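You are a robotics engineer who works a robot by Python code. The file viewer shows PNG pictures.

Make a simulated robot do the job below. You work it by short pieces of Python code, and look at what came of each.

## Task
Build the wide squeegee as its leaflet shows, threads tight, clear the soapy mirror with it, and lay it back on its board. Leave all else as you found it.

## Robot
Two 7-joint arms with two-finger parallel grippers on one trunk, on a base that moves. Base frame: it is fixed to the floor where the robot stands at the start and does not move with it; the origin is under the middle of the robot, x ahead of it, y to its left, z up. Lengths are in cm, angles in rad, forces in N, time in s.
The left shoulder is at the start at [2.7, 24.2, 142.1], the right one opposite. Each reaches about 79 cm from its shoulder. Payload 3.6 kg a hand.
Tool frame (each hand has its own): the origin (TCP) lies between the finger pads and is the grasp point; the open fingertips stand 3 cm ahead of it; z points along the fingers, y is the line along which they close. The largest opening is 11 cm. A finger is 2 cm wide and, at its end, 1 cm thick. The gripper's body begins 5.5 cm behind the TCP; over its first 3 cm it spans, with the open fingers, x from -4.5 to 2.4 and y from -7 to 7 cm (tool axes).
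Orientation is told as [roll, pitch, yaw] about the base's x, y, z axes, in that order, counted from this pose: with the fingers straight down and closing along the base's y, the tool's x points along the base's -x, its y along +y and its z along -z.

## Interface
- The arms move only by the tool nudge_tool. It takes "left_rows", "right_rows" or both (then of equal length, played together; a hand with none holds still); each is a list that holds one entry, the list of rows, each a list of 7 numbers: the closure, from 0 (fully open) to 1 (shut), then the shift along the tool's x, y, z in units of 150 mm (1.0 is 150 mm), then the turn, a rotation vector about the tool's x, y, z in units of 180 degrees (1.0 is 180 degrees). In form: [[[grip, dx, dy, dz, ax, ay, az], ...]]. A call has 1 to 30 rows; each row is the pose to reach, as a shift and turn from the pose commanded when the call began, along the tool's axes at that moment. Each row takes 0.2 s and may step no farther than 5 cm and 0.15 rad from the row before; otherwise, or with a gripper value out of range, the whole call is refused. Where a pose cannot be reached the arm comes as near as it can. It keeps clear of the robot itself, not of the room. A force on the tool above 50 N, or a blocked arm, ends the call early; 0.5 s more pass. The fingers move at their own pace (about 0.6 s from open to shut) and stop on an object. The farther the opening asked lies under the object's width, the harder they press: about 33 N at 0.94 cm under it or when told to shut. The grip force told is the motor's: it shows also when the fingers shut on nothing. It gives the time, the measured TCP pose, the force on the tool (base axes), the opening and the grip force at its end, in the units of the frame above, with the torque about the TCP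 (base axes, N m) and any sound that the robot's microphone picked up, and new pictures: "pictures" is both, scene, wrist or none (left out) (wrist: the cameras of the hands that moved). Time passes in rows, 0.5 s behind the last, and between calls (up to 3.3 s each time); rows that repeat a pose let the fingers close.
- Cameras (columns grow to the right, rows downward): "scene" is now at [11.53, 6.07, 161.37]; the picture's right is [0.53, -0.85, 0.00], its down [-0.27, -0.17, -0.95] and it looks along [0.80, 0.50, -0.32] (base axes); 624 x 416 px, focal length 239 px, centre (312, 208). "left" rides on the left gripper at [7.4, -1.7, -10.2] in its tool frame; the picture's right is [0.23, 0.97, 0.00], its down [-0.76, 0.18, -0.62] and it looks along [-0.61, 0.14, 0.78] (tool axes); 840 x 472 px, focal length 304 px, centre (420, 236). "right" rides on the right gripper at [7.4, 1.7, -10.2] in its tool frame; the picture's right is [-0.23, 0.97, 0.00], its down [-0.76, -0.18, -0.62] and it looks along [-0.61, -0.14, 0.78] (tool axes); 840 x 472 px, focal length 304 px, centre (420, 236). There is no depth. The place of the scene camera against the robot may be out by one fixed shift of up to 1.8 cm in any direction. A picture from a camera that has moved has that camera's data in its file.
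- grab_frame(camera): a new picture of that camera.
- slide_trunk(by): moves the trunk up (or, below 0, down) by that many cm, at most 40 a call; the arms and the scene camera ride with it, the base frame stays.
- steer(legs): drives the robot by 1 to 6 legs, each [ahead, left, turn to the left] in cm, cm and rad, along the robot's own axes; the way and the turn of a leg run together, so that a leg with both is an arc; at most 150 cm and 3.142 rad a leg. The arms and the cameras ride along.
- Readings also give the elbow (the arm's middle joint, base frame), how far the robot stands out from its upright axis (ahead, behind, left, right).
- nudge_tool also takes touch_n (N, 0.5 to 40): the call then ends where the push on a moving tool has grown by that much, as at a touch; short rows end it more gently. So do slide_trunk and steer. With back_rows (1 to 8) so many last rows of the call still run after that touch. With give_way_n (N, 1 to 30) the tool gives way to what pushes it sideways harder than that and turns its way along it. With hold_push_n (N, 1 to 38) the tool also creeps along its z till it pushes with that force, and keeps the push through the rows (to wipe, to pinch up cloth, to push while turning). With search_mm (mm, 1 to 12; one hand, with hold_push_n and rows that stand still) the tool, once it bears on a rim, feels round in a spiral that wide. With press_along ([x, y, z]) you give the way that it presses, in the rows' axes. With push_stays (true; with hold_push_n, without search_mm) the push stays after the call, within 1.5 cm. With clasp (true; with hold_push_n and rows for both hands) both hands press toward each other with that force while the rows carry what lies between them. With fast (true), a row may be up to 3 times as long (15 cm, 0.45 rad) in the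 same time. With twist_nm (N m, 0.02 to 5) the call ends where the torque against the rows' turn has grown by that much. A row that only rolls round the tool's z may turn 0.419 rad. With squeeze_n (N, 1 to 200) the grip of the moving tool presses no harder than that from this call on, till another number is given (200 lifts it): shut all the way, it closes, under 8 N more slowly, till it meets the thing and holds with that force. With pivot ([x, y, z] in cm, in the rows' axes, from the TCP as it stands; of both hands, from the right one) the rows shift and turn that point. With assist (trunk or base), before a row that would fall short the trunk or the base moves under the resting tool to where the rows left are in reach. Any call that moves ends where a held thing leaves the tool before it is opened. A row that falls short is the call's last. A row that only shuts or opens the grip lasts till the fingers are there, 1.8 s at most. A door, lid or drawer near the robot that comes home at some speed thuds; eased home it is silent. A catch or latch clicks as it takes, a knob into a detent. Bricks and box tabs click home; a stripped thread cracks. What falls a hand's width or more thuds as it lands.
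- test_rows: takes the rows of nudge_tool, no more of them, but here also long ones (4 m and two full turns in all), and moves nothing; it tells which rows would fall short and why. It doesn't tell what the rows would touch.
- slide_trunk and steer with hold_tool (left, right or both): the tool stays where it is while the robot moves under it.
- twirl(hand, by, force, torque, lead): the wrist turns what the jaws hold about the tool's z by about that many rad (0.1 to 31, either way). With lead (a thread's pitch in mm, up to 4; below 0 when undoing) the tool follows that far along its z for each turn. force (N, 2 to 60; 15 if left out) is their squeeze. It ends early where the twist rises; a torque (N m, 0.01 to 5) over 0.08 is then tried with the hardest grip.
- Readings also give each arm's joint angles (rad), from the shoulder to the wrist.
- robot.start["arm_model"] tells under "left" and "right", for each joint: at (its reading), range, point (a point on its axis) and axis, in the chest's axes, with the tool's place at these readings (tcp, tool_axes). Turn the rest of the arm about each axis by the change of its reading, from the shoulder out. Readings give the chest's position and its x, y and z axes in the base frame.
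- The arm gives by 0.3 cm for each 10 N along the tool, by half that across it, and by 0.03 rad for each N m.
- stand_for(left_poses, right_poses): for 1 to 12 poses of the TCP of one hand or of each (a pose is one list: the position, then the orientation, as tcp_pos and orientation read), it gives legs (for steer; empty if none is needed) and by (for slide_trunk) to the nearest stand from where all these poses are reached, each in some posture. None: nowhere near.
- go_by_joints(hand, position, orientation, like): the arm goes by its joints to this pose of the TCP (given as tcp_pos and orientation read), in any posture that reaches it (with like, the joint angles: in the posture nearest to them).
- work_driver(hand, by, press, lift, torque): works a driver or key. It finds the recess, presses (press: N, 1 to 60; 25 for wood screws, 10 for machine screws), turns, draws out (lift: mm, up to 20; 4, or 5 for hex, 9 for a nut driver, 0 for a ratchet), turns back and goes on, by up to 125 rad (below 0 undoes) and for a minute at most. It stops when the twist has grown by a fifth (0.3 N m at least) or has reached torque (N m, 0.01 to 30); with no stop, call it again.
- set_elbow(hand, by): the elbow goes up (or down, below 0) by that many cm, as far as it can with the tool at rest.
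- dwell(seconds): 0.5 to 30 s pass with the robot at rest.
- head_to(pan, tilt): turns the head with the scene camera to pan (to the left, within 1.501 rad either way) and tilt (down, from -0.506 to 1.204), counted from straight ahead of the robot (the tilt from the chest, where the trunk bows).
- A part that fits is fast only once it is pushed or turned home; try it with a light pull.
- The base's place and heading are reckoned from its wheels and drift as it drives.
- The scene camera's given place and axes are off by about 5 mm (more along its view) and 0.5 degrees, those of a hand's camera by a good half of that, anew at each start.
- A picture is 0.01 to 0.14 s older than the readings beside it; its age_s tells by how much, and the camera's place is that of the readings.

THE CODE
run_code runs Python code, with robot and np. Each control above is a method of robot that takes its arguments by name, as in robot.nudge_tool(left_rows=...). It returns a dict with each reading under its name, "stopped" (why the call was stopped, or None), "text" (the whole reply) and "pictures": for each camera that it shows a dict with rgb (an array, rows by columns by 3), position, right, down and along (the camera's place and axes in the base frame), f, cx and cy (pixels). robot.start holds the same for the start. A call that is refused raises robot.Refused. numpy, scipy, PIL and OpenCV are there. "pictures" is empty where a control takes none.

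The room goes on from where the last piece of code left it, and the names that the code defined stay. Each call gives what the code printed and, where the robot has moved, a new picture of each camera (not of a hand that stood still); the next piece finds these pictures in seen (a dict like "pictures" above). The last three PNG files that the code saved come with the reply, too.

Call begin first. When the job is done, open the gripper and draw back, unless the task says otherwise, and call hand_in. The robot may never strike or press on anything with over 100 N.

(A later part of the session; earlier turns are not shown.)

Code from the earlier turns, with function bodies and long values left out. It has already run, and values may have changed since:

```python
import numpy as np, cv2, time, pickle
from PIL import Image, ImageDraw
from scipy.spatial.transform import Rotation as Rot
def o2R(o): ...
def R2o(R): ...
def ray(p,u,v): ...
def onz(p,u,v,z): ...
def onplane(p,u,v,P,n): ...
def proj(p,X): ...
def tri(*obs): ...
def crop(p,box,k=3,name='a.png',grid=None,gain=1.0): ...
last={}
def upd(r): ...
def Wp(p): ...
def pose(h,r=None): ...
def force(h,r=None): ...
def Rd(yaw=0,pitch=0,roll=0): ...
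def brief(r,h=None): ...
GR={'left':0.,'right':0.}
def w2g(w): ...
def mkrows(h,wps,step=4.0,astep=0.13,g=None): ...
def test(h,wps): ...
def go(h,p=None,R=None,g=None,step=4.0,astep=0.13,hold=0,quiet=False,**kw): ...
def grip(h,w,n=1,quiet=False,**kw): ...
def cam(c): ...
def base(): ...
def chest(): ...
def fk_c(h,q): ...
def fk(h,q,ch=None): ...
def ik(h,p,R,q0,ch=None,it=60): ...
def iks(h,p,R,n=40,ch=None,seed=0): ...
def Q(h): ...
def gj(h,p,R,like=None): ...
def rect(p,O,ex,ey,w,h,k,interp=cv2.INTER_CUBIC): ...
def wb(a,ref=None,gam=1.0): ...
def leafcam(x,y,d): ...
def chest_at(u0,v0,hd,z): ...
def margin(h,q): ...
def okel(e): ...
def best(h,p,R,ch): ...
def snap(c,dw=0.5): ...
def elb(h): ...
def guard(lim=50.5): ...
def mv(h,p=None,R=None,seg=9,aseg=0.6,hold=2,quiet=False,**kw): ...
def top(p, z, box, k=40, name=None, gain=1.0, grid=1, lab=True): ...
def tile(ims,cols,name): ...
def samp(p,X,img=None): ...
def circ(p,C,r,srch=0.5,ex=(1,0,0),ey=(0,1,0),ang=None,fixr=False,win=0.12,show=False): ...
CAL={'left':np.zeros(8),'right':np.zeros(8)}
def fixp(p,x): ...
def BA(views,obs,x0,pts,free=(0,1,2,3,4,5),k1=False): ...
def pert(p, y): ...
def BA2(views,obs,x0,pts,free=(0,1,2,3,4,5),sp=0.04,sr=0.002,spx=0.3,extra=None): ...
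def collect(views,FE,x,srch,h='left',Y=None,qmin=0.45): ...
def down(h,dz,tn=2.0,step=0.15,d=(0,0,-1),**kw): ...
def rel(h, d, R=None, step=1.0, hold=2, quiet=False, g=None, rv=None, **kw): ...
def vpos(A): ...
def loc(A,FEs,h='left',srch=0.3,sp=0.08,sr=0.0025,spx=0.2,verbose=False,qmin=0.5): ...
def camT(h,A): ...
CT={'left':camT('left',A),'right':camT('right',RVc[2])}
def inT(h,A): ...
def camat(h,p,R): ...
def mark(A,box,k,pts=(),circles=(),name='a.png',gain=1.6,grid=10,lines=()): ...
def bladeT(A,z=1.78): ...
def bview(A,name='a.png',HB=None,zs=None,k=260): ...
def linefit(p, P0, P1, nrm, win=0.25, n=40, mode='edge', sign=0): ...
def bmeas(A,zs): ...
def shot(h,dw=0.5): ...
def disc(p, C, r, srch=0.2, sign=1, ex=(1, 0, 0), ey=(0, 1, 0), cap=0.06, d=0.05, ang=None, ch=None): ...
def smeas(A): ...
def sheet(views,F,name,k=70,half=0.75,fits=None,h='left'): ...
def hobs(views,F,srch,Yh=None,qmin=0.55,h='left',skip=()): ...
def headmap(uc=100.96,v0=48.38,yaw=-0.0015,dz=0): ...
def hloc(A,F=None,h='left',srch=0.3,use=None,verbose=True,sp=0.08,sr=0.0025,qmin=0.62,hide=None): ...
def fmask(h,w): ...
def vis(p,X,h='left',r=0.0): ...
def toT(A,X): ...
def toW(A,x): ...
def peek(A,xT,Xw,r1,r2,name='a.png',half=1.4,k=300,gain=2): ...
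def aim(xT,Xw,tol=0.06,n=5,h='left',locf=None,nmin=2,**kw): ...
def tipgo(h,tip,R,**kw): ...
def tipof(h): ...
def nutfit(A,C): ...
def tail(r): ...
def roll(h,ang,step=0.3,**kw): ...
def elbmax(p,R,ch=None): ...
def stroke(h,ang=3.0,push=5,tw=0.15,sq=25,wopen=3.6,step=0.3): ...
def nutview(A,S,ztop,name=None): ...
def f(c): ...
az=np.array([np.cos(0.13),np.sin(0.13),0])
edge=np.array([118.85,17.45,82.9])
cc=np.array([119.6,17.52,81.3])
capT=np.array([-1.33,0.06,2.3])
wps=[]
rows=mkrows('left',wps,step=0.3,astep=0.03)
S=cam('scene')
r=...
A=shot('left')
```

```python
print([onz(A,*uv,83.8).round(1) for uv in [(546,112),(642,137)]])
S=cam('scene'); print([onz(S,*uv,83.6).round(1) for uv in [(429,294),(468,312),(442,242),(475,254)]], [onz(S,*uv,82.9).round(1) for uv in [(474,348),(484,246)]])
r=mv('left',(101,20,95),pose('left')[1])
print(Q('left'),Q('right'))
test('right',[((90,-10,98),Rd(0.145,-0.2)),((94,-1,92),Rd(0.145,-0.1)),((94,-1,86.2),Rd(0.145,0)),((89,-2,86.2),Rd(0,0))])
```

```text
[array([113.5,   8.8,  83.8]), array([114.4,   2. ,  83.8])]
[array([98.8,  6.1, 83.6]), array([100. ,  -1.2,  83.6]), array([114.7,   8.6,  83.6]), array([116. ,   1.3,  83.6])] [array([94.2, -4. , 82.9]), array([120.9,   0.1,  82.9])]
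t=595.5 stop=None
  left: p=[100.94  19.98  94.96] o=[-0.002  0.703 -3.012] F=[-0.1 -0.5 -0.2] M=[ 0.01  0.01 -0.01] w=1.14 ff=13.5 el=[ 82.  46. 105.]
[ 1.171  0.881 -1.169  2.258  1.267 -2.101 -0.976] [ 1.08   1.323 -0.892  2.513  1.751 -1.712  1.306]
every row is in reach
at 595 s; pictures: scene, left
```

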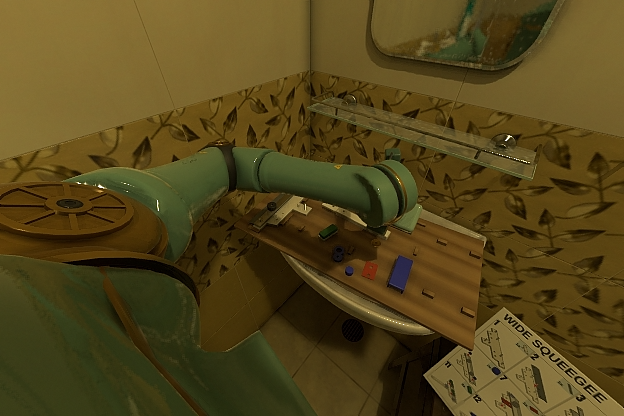

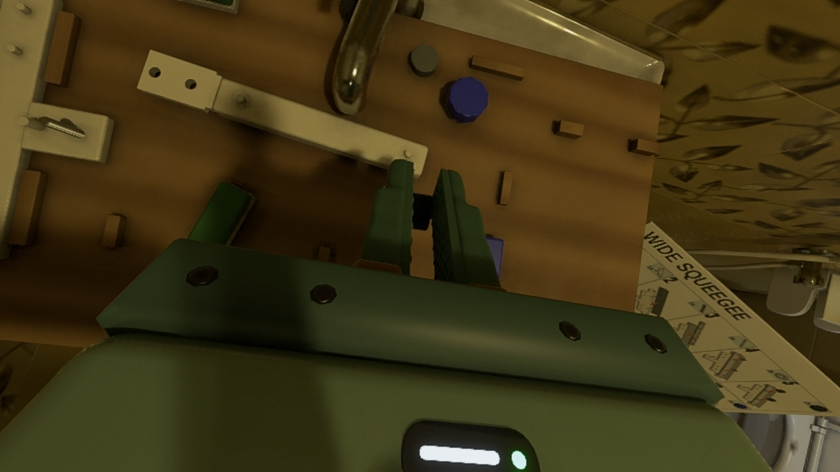

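```python
for yw in (np.pi/2+0.145,-np.pi/2+0.145,0.145):
    R=Rd(yw,0)
    s=iks('right',(99,-1,86.2),R,n=25)
    print(round(yw,2),[(round(m,2),q.round(1).tolist(),e.round().tolist()) for m,q,e in s[:2]])
r=mv('right',(92,-10,98),Rd(0.145,-0.2))
r=mv('right',(98.5,-1.0,93),Rd(0.145,0))
print(Q('right'),CAL['right'])
B=shot('right'); Image.fromarray(B['rgb']).save('a.png')
top(B,83.7,(92,108,-7,11),50,'b.png',1.4)
```

```text
1.72 [(0.11, [0.9, -0.3, -0.5, 1.3, 1.3, -2.7, -0.1], [75.0, -14.0, 96.0]), (0.02, [1.3, 0.0, -1.2, 1.3, -2.8, 2.1, 1.7], [81.0, -23.0, 103.0])]
-1.43 [(0.46, [1.6, 0.1, -1.7, 1.3, -2.2, 1.7, -1.2], [83.0, -25.0, 110.0]), (0.26, [1.4, 0.1, -1.4, 1.3, -2.6, 2.0, -1.3], [82.0, -24.0, 105.0])]
0.14 [(0.29, [1.6, 0.1, -1.7, 1.3, -2.2, 1.7, -2.7], [83.0, -24.0, 111.0]), (0.21, [1.5, 0.1, -1.6, 1.3, -2.4, 1.8, -2.8], [82.0, -25.0, 108.0])]
t=599.2 stop=None
  right: p=[91.88 -9.76 98.02] o=[-0.005 -0.203  0.143] F=[0.9 0.1 0. ] M=[-0.03  0.01  0.03] w=11.02 ff=0.2 el=[ 79. -37. 110.]
t=601.2 stop=None
  right: p=[98.52 -1.17 93.12] o=[-0.001  0.     0.147] F=[ 0.6 -0.1  0.7] M=[ 0.03 -0.03  0.  ] w=11.02 ff=0.0 el=[ 82. -24. 108.]
[ 1.449  0.066 -1.295  1.36   1.991 -2.18   1.686] [-0.016 -0.036  0.201 -0.001  0.004  0.004  0.     0.   ]
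at 602 s; pictures: scene, right, a.png, b.png
```

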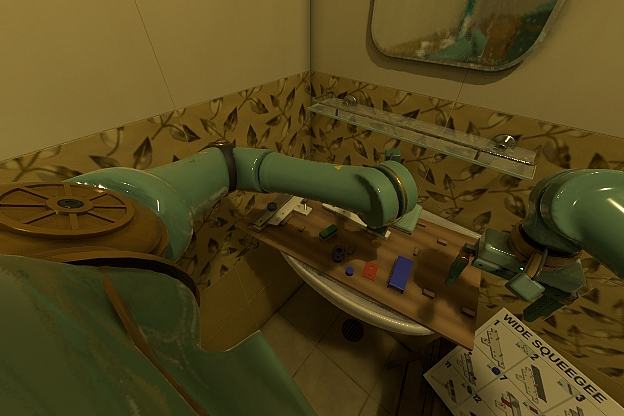

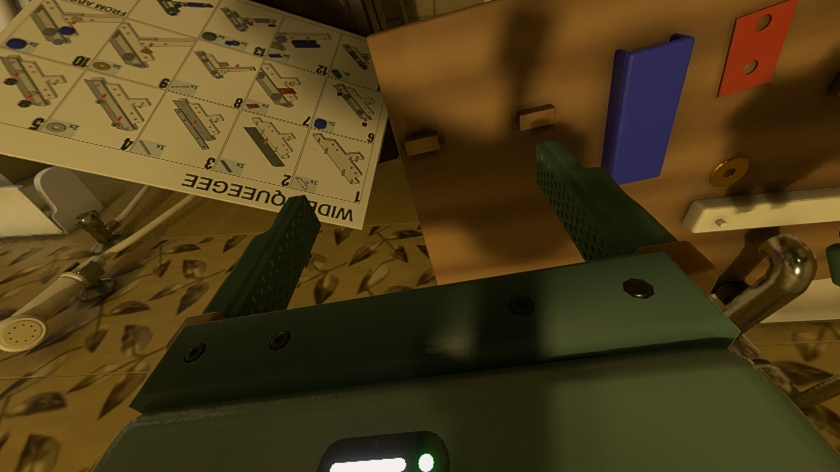

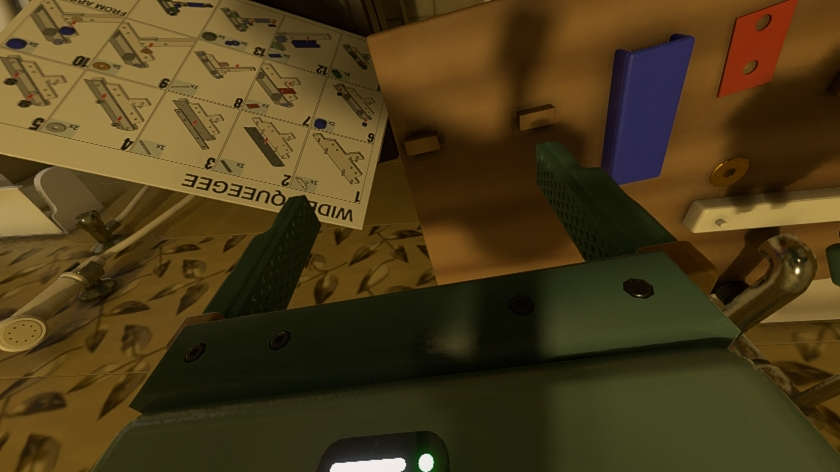

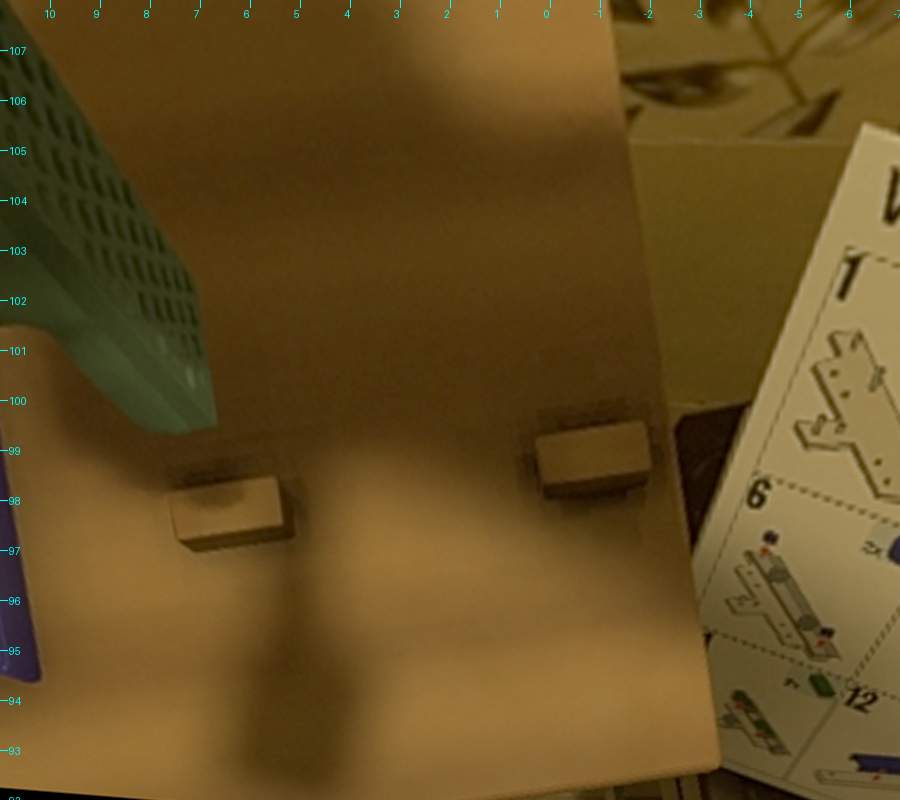

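```python
r=mv('right',(98.4,2.75,89),Rd(0.147,0))
B=shot('right'); 
im=top(B,83.9,(93,104,-5,12),50,'b.png',1.6)
p,R=pose('right'); print([ (p+R@np.array([0,y,3])).round(2) for y in(-5.5,5.5)])
```

```text
t=603.3 stop=None
  right: p=[98.44  2.77 88.97] o=[-0.001 -0.001  0.146] F=[-0.1  0.6 -1. ] M=[-0.02  0.02  0.01] w=11.02 ff=0.0 el=[ 81. -21. 106.]
[array([99.25, -2.69, 85.98]), array([97.65,  8.19, 85.96])]
at 604 s; pictures: scene, right, b.png
```

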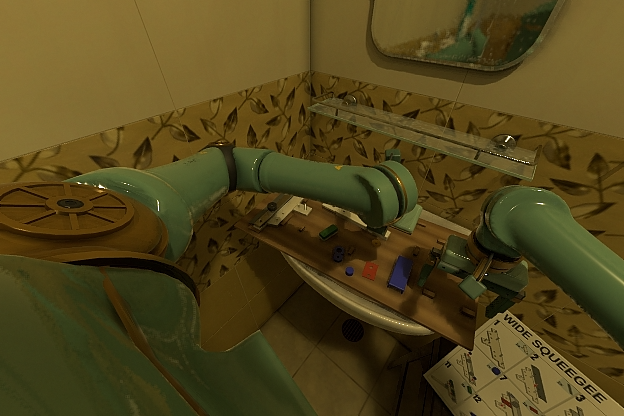

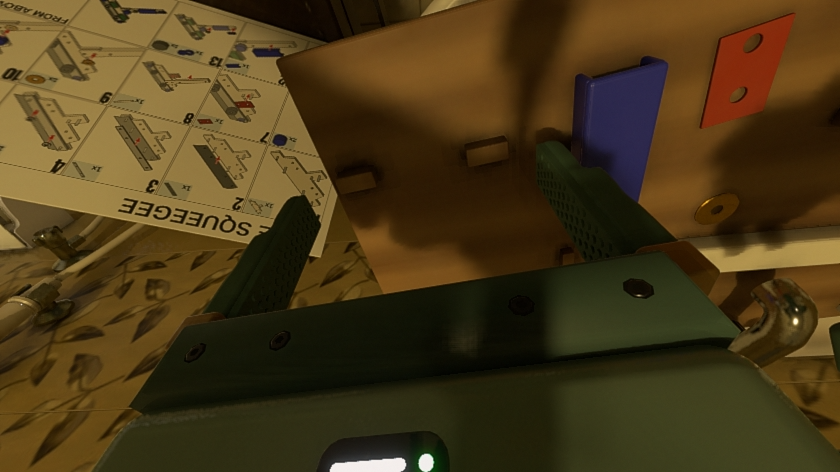

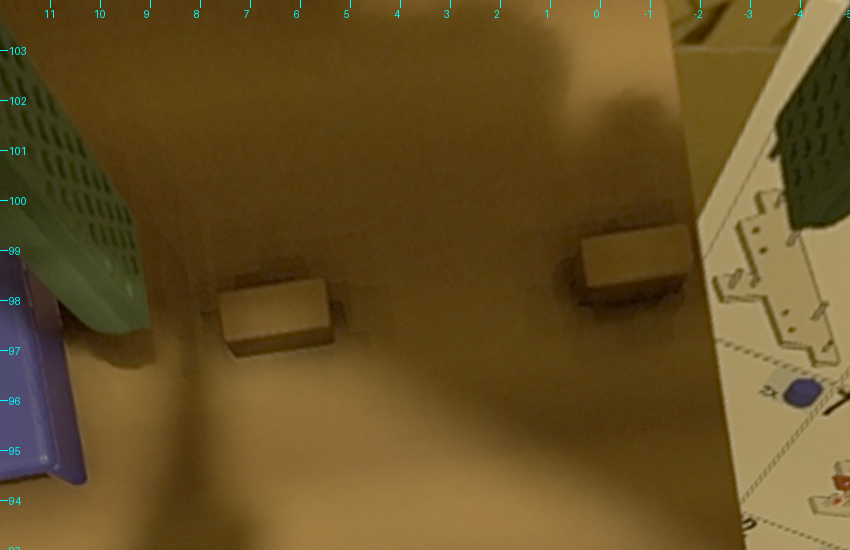

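```python
r=rel('right',(0,0.08,-1.5),step=0.8,quiet=True)
r=down('right',1.25,tn=3,step=0.25)
r=grip('right',8.0,n=6,squeeze_n=30)
B=shot('right'); Image.fromarray(B['rgb']).save('a.png'); brief(last,'right')
```

```text
t=606.3 stop=None
  right: p=[98.34  2.91 86.08] o=[-0.001 -0.001  0.146] F=[-1.2 -0.1  1.1] M=[-0.01 -0.06 -0.01] w=11.02 ff=0.1 el=[ 81. -21. 104.]
t=607.9 stop=None
  right: p=[98.41  2.71 86.21] o=[-0.003  0.     0.146] F=[ 0.7 -1.1  1. ] M=[ 0.02 -0.04  0.01] w=9.6 ff=33.1 el=[ 81. -21. 104.]
t=608.4 stop=None
  right: p=[98.41  2.71 86.21] o=[-0.003  0.     0.146] F=[-1.4 -1.  -0.3] M=[-0.07 -0.04  0.03] w=9.6 ff=33.3 el=[ 81. -21. 104.]
at 608 s; pictures: scene, right, a.png
```

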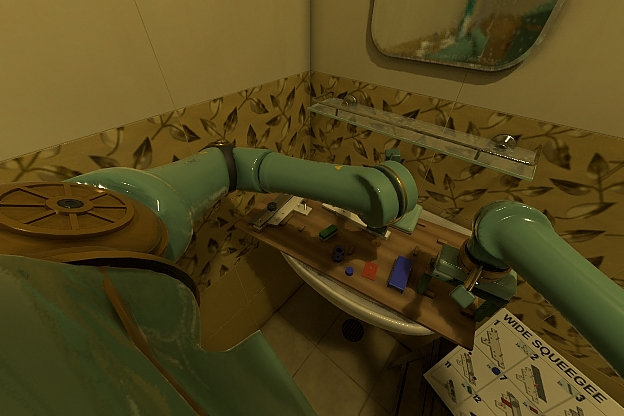

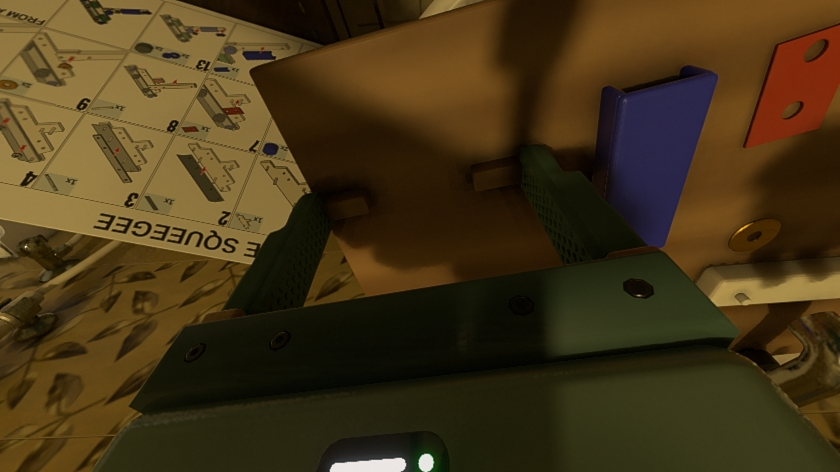

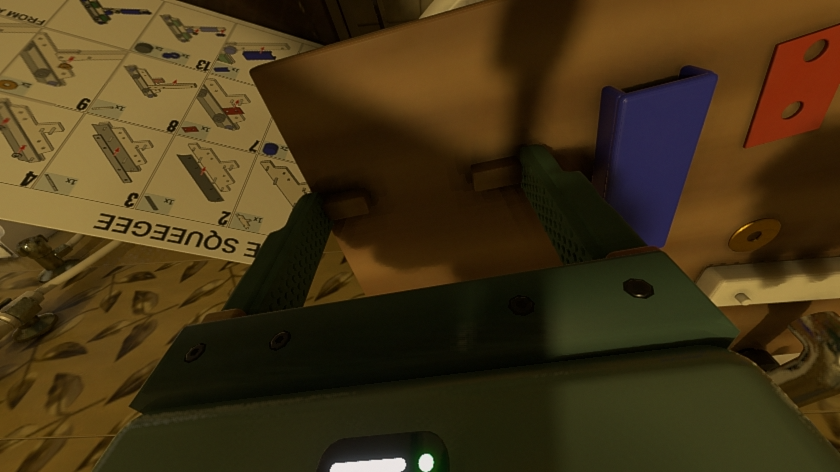

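```python
def bturn(ang,piv=(85.5,38.5),d=(0,0),n=None,tn=15):
    p,R=pose('right'); piv=np.r_[piv,p[2]]; n=n or int(max(3,np.ceil(abs(ang)/0.008),np.ceil(np.linalg.norm(d)/0.3)))
    rows=[]
    for i in range(1,n+1):
        s=i/n; s=s*s*(3-2*s)*0.5+0.5*s; Rz=Rot.from_euler('z',ang*s).as_matrix(); pi=piv+Rz@(p-piv)+np.r_[d,0]*s
        rows.append([GR['right']]+[float(x) for x in R.T@(pi-p)/15]+[float(x) for x in Rot.from_matrix(R.T@Rz@R).as_rotvec()/np.pi])
    r=upd(robot.nudge_tool(right_rows=[rows],touch_n=tn)); brief(r,'right'); return r
r=bturn(-0.07)
A=shot('left'); Image.fromarray(A['rgb']).save('a.png')
```

```text
t=610.6 stop=None
  right: p=[95.97  2.18 86.15] o=[ 0.002 -0.003  0.089] F=[2.5 3.9 2.3] M=[-0.4  -0.07  0.06] w=9.6 ff=32.9 el=[ 81. -23. 104.]
at 611 s; pictures: scene, right, a.png
```

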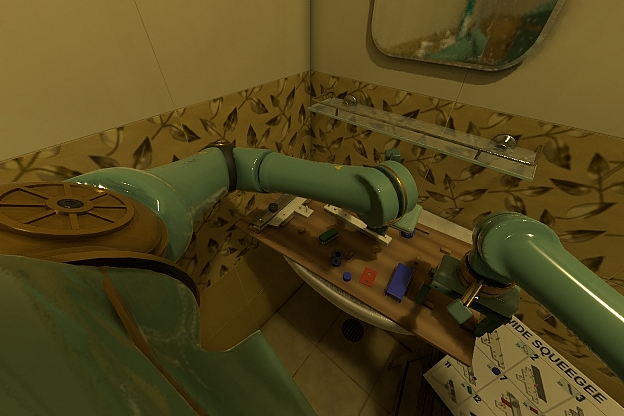

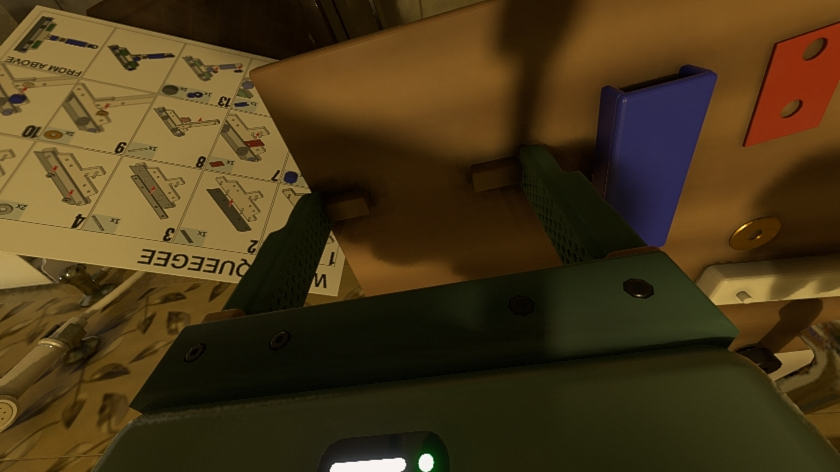

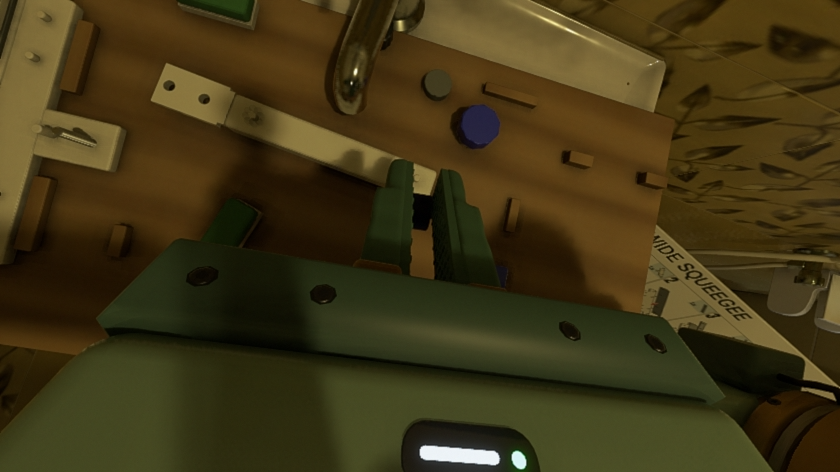

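```python
r=bturn(-0.082)
A=shot('left'); Image.fromarray(A['rgb']).save('a.png')
top(A,83.2,(84,124,-8,56),16,'b.png',1.5,grid=2)
```

```text
t=613.8 stop=None
  right: p=[92.86  1.35 86.2 ] o=[0.006 0.002 0.011] F=[ 1.9  3.6 -0.3] M=[-0.31  0.05  0.24] w=9.6 ff=33.1 el=[ 81. -25. 103.]
at 614 s; pictures: scene, right, a.png, b.png
```

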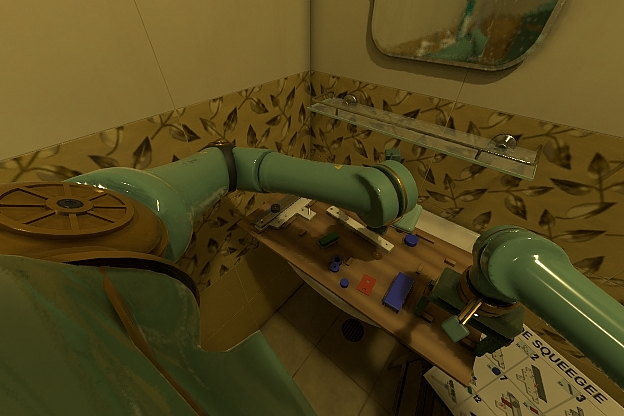

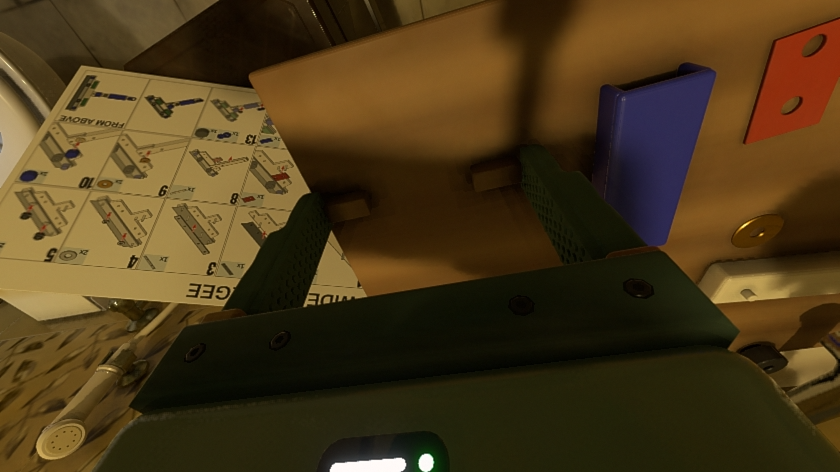

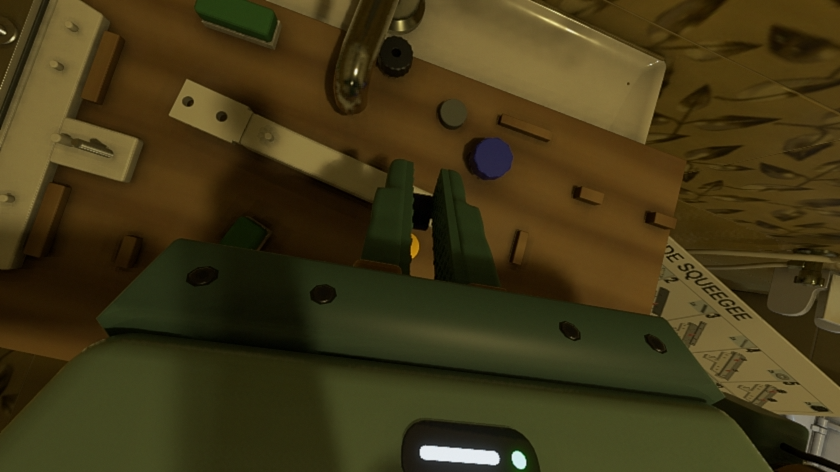

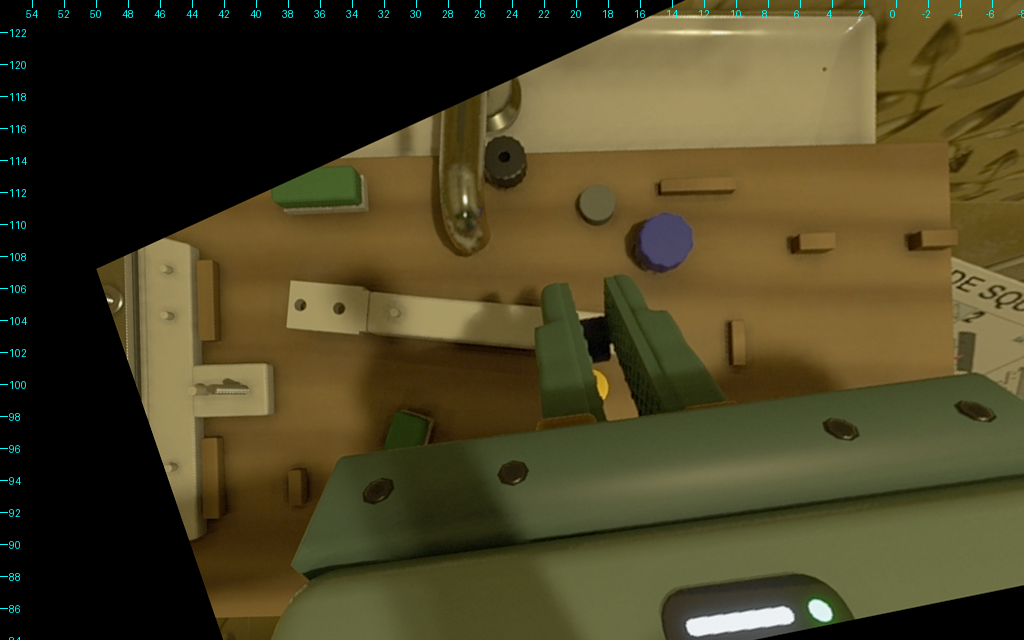

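```python
r=mv('left',(93.5,23.5,91.5),Rd(-np.pi,0.55))
print(Q('left'))
A=shot('left'); Image.fromarray(A['rgb']).save('a.png')
top(A,83.2,(88,110,10,40),34,'b.png',1.6,grid=1)
```

```text
t=615.5 stop=None
  left: p=[93.5  23.46 91.49] o=[-0.001  0.548 -3.138] F=[-0.3  0.6  0.7] M=[0.   0.   0.01] w=1.14 ff=13.0 el=[ 77.  51. 107.]
[ 1.04   1.121 -1.168  2.47   1.271 -1.895 -1.121]
at 616 s; pictures: scene, left, a.png, b.png
```

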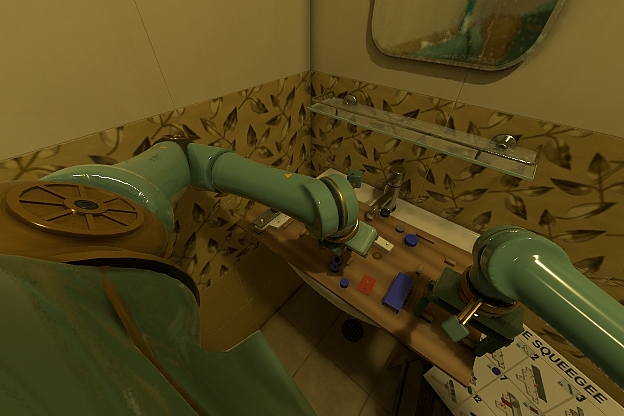

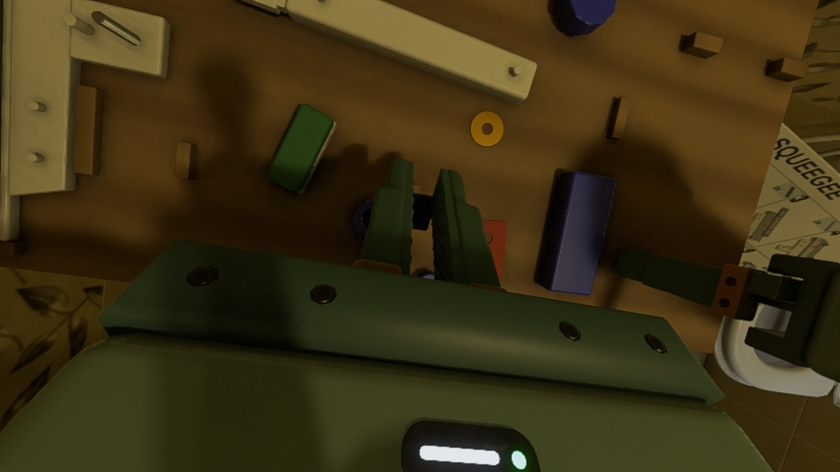

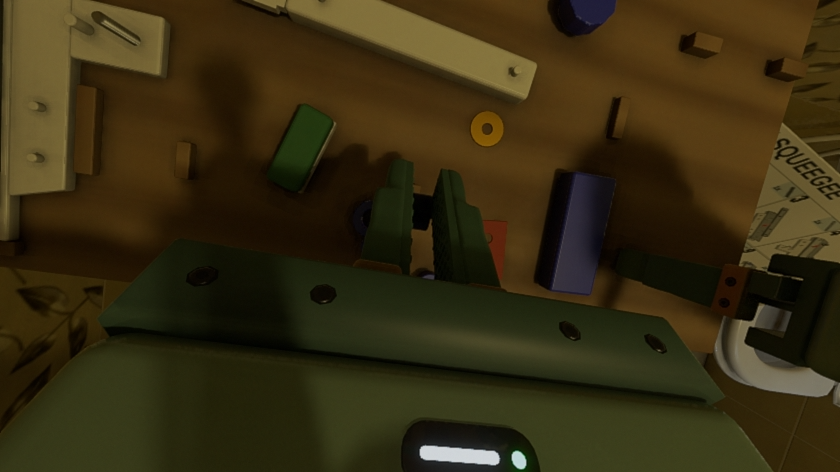

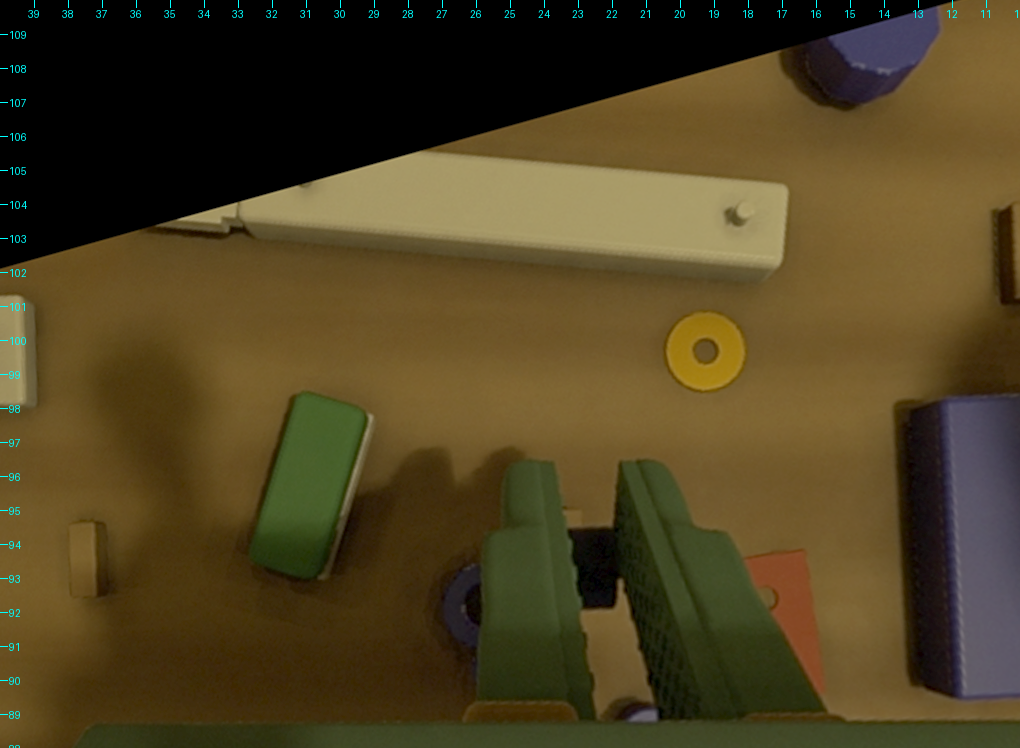

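```python
capT=np.array([-1.33,0.06,2.3])
R=Rd(-np.pi-0.25,0.55)
r=mv('left',np.array([101.5,18.0,87.0])-R@capT,R)
B=shot('right'); p,R=pose('left'); C=p+R@capT; u,v=proj(B,C); print(C,u,v)
u=int(min(u,790)); v=int(v)
crop(B,(u-50,v-45,u+50,v+45),9,'a.png',gain=2.2)
```

```text
elbow [ 77.  51. 107.] -> [ 75.  50. 102.] 
t=618.6 stop=None
  left: p=[101.44  18.03  89.78] o=[-0.008  0.551  2.895] F=[-0.2  0.2  0.4] M=[-0.01 -0.01  0.03] w=1.14 ff=13.3 el=[79. 45. 99.]
[101.508  17.973  87.104] 786.1376339371606 313.62039363116526
at 619 s; pictures: scene, left, a.png
```

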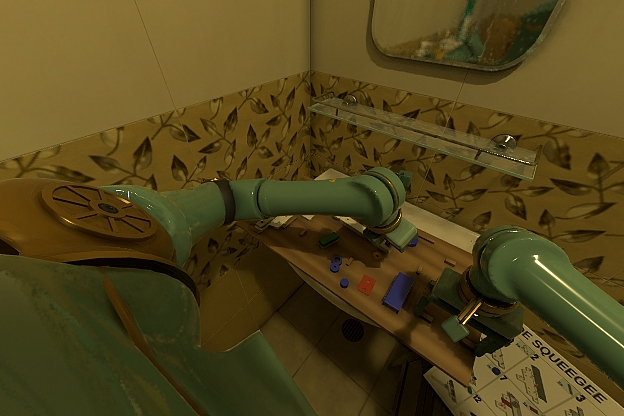

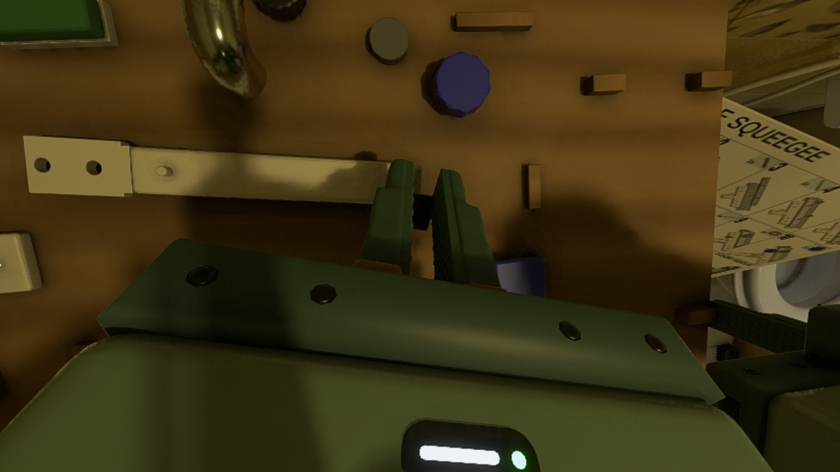

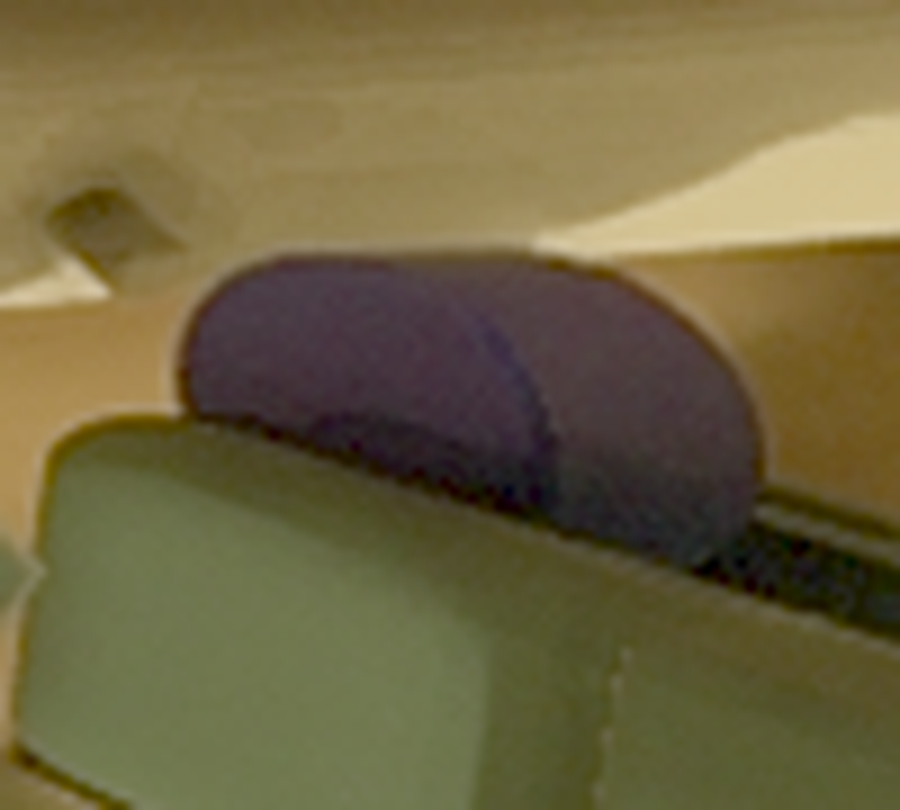

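```python
capT=np.array([-1.1,0.06,2.3])
R=Rd(-np.pi,0.55)
r=mv('left',np.array([99.2,24.8,86.5])-R@capT,R)
r=mv('left',np.array([99.2,24.8,84.5])-R@capT,R)
r=down('left',1.0,tn=2.2,step=0.1)
p,R=pose('left'); print('cap centre',p+R@capT,'finger corner',p+R@np.array([-1,0,3]))
```

```text
t=620.2 stop=None
  left: p=[98.97 24.81 89.04] o=[0.006 0.55  3.134] F=[-0.3  0.2 -0.1] M=[-0.01 -0.02  0.03] w=1.14 ff=12.8 el=[ 75.  50. 101.]
t=621.3 stop=None
  left: p=[98.92 24.89 87.03] o=[-0.003  0.549 -3.139] F=[-0.1  0.3 -1.6] M=[-0.04  0.01 -0.01] w=1.14 ff=13.3 el=[ 75.  50. 100.]
t=623.5 stop=stopped in row 8 (left hand): the force on the tool changed by as much as was asked; the commanded pose now lies on the row's line, as far along as the tool got
  left: p=[99.14 24.95 86.53] o=[-0.003  0.549 -3.139] F=[-0.  -1.5  0.6] M=[-0.02  0.02 -0.01] w=1.14 ff=13.0 el=[ 75.  50. 100.]
cap centre [99.403 24.901 83.994] finger corner [99.853 24.964 83.449]
at 623 s; pictures: scene, left
```

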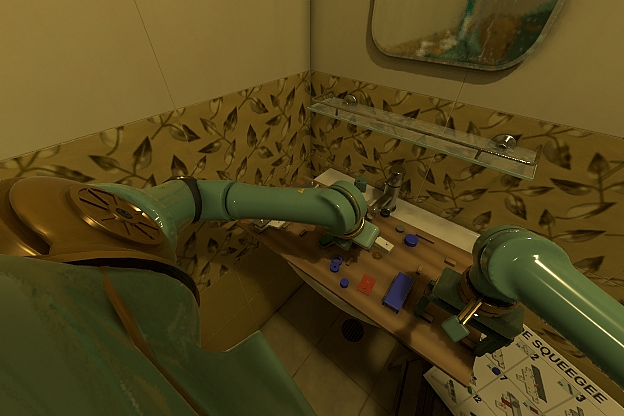

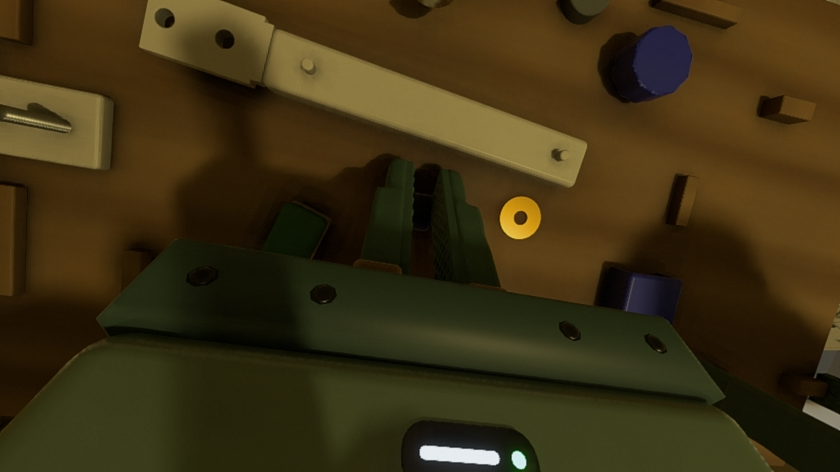

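```python
r=down('left',0.5,tn=2.5,step=0.07)
r=upd(robot.dwell(seconds=1.0)); brief(r,'left')
p,R=pose('left'); print('cap centre',p+R@capT,'finger corner',p+R@np.array([-1,0,3]))
```

```text
t=624.6 stop=stopped in row 3 (left hand): the force on the tool changed by as much as was asked; the commanded pose now lies on the row's line, as far along as the tool got
  left: p=[98.95 24.9  86.46] o=[-0.003  0.549 -3.139] F=[ 0.7 -0.6 -0.3] M=[ 0.02  0.02 -0.02] w=1.14 ff=12.7 el=[ 75.  50. 100.]
t=625.6 stop=None
  left: p=[98.93 24.87 86.44] o=[-0.003  0.549 -3.139] F=[1.4 0.2 3. ] M=[-0.   -0.01  0.  ] w=1.14 ff=12.6 el=[ 74.  50. 100.]
cap centre [99.191 24.821 83.904] finger corner [99.641 24.884 83.359]
at 626 s; pictures: scene
```

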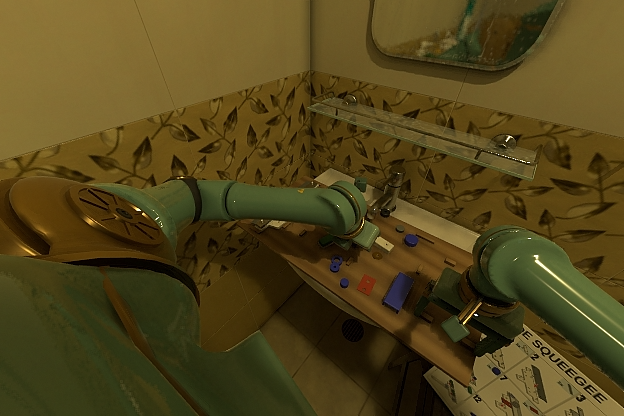

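```python
r=rel('left',(0,0,0.06),quiet=True)
r=grip('left',1.7,n=3)
A1=shot('left')
r=grip('left',4.5,n=2)
A2=shot('left'); A3=shot('left',1.5)
tile([crop(a,(370,140,480,270),4,None,gain=2.5) for a in(A1,A2,A3)],3,'a.png')
```

```text
t=627.3 stop=None
  left: p=[98.97 25.   86.49] o=[-0.003  0.547 -3.139] F=[ 0.2  0.2 -0.6] M=[-0.01  0.01 -0.02] w=1.76 ff=0.0 el=[ 75.  50. 100.]
t=628.6 stop=None
  left: p=[98.98 24.99 86.47] o=[-0.001  0.547 -3.139] F=[ 0.3 -0.6  0.6] M=[ 0.01  0.01 -0.01] w=4.42 ff=0.1 el=[ 75.  50. 100.]
at 631 s; pictures: scene, left, a.png
```

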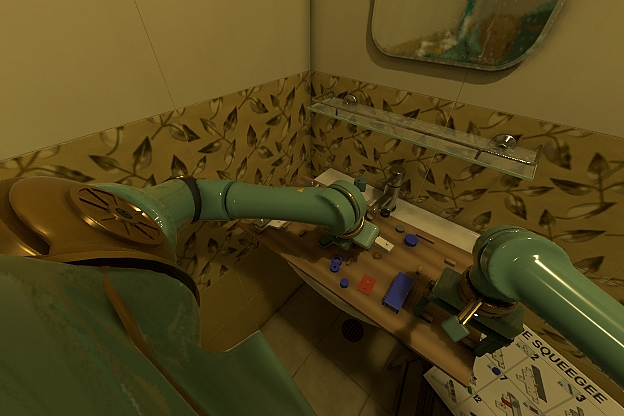

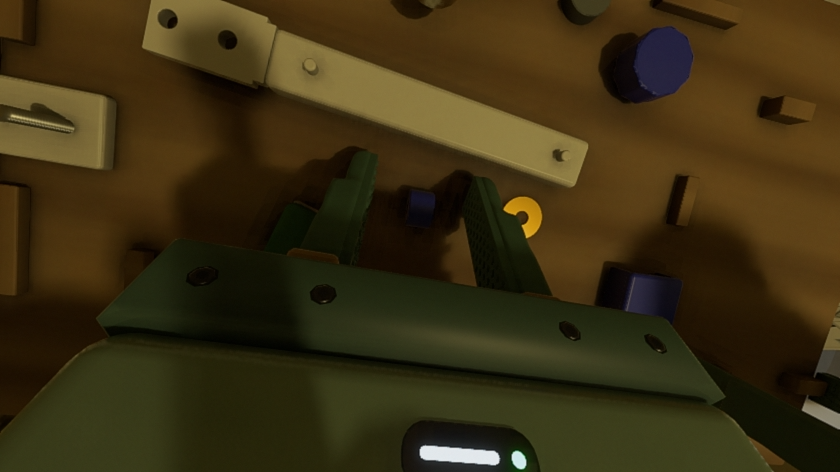

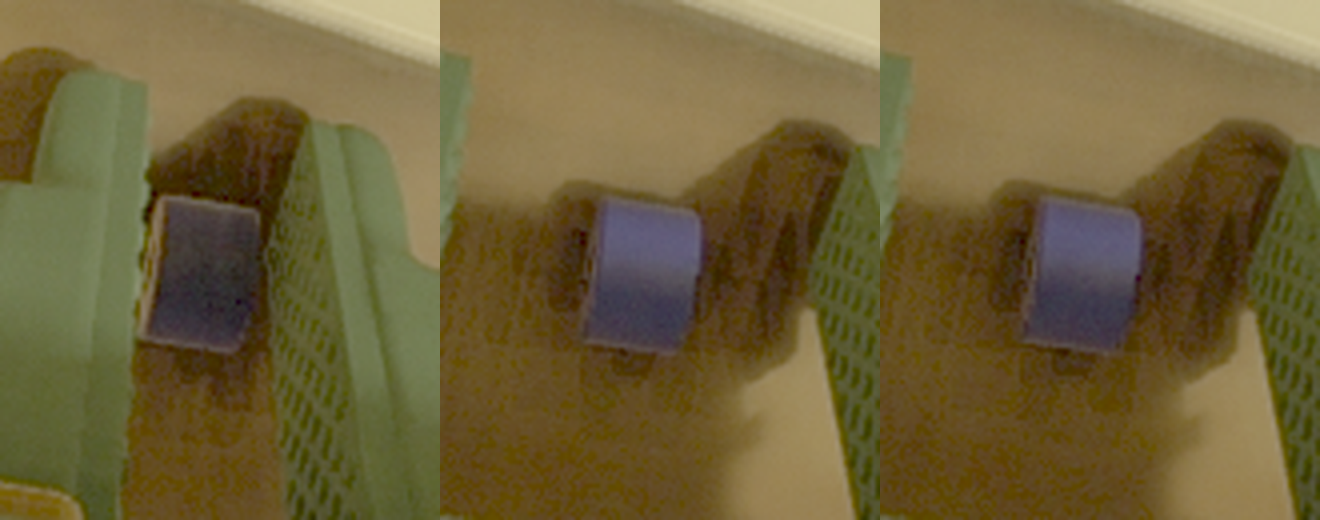

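```python
r=rel('left',(0,0,3),quiet=True)
r=mv('left',(102,26,96),Rd(-np.pi,0.45))
r=grip('right',11,n=3)
r=rel('right',(0,0,3),quiet=True)
r=mv('right',(102,9.5,89.0),Rd(-0.2,0))
B=shot('right'); u,v=proj(B,(99.2,24.8,83.8)); print(u,v); u=int(min(u,790)); v=int(v)
crop(B,(u-50,v-45,u+50,v+45),9,'a.png',gain=2.2)
```

```text
t=632.8 stop=None
  left: p=[101.93  26.07  96.01] o=[ 0.     0.453 -3.138] F=[0.6 1.1 0.8] M=[0.01 0.01 0.  ] w=4.42 ff=0.2 el=[ 79.  49. 105.]
t=633.8 stop=None
  right: p=[92.75  1.37 86.26] o=[0.003 0.006 0.01 ] F=[ 0.6 -0.4  0. ] M=[-0.   -0.01  0.03] w=10.99 ff=0.0 el=[ 81. -25. 103.]
t=637.3 stop=None
  right: p=[101.98   9.41  88.99] o=[ 0.008  0.001 -0.196] F=[-0.4  0.3 -0.3] M=[ 0.01 -0.01  0.02] w=10.99 ff=0.1 el=[ 81. -11. 109.]
766.0014014097419 -54.58533581526723
at 638 s; pictures: scene, right, left, a.png
```

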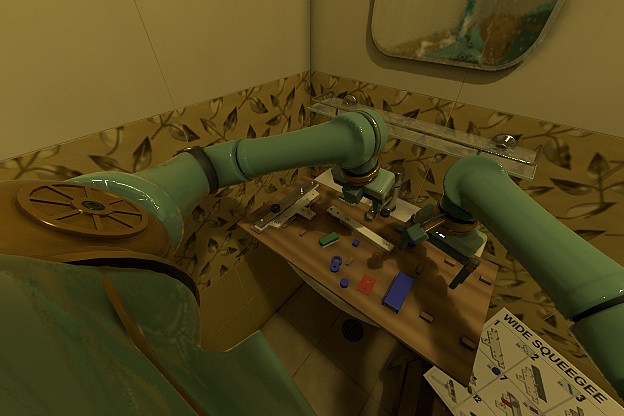

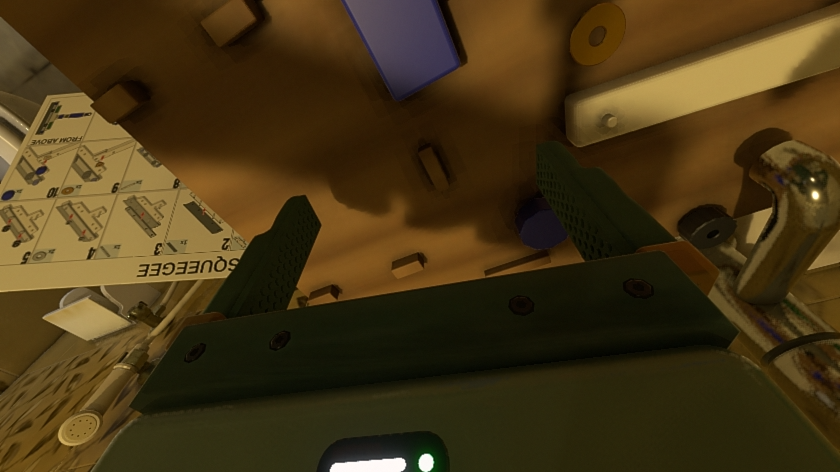

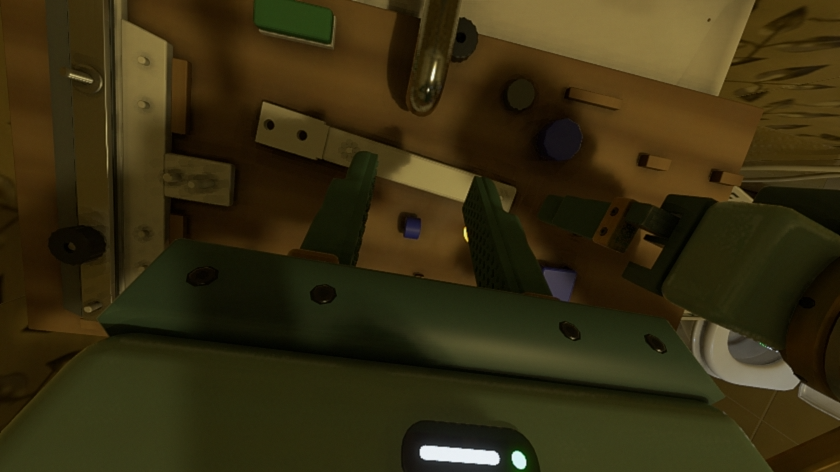

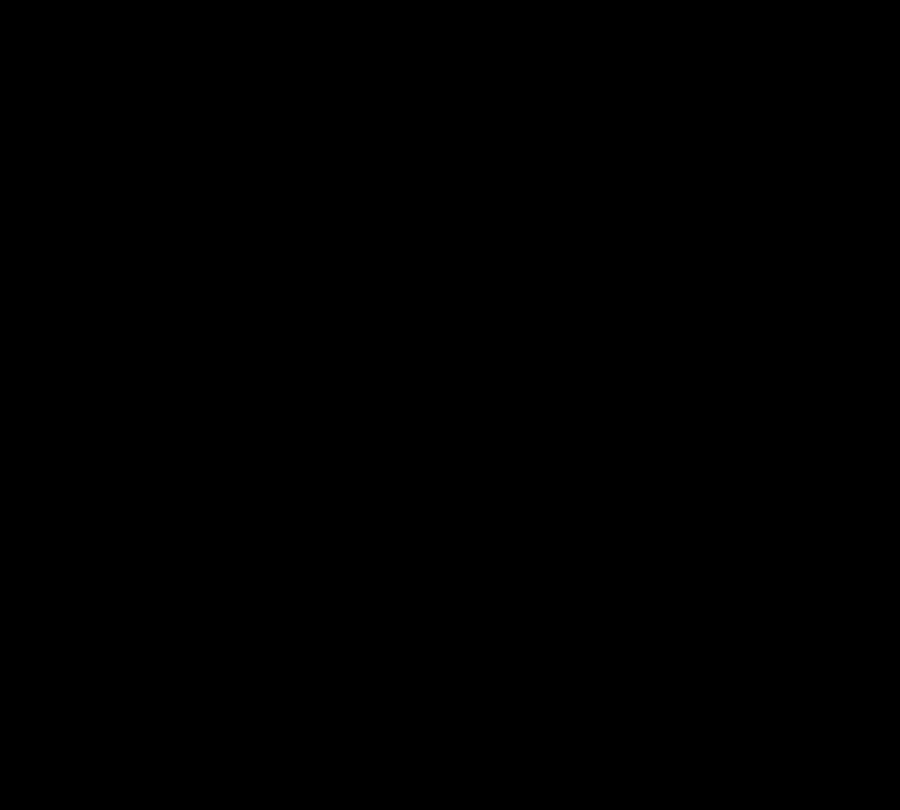

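```python
r=mv('right',(98.5,10.5,90.0),Rd(0.1,0))
B=shot('right'); u,v=proj(B,(99.2,24.8,83.8)); print(u,v); u=int(min(u,790)); v=int(v)
crop(B,(u-50,v-45,u+50,v+45),9,'a.png',gain=2.2)
```

```text
t=639.1 stop=None
  right: p=[98.45 10.5  90.14] o=[ 0.    -0.004  0.098] F=[-0.1  0.  -0.2] M=[-0.01  0.   -0.01] w=10.99 ff=0.1 el=[ 82. -13. 108.]
675.5029996367634 139.67964906695082
at 640 s; pictures: scene, right, a.png
```

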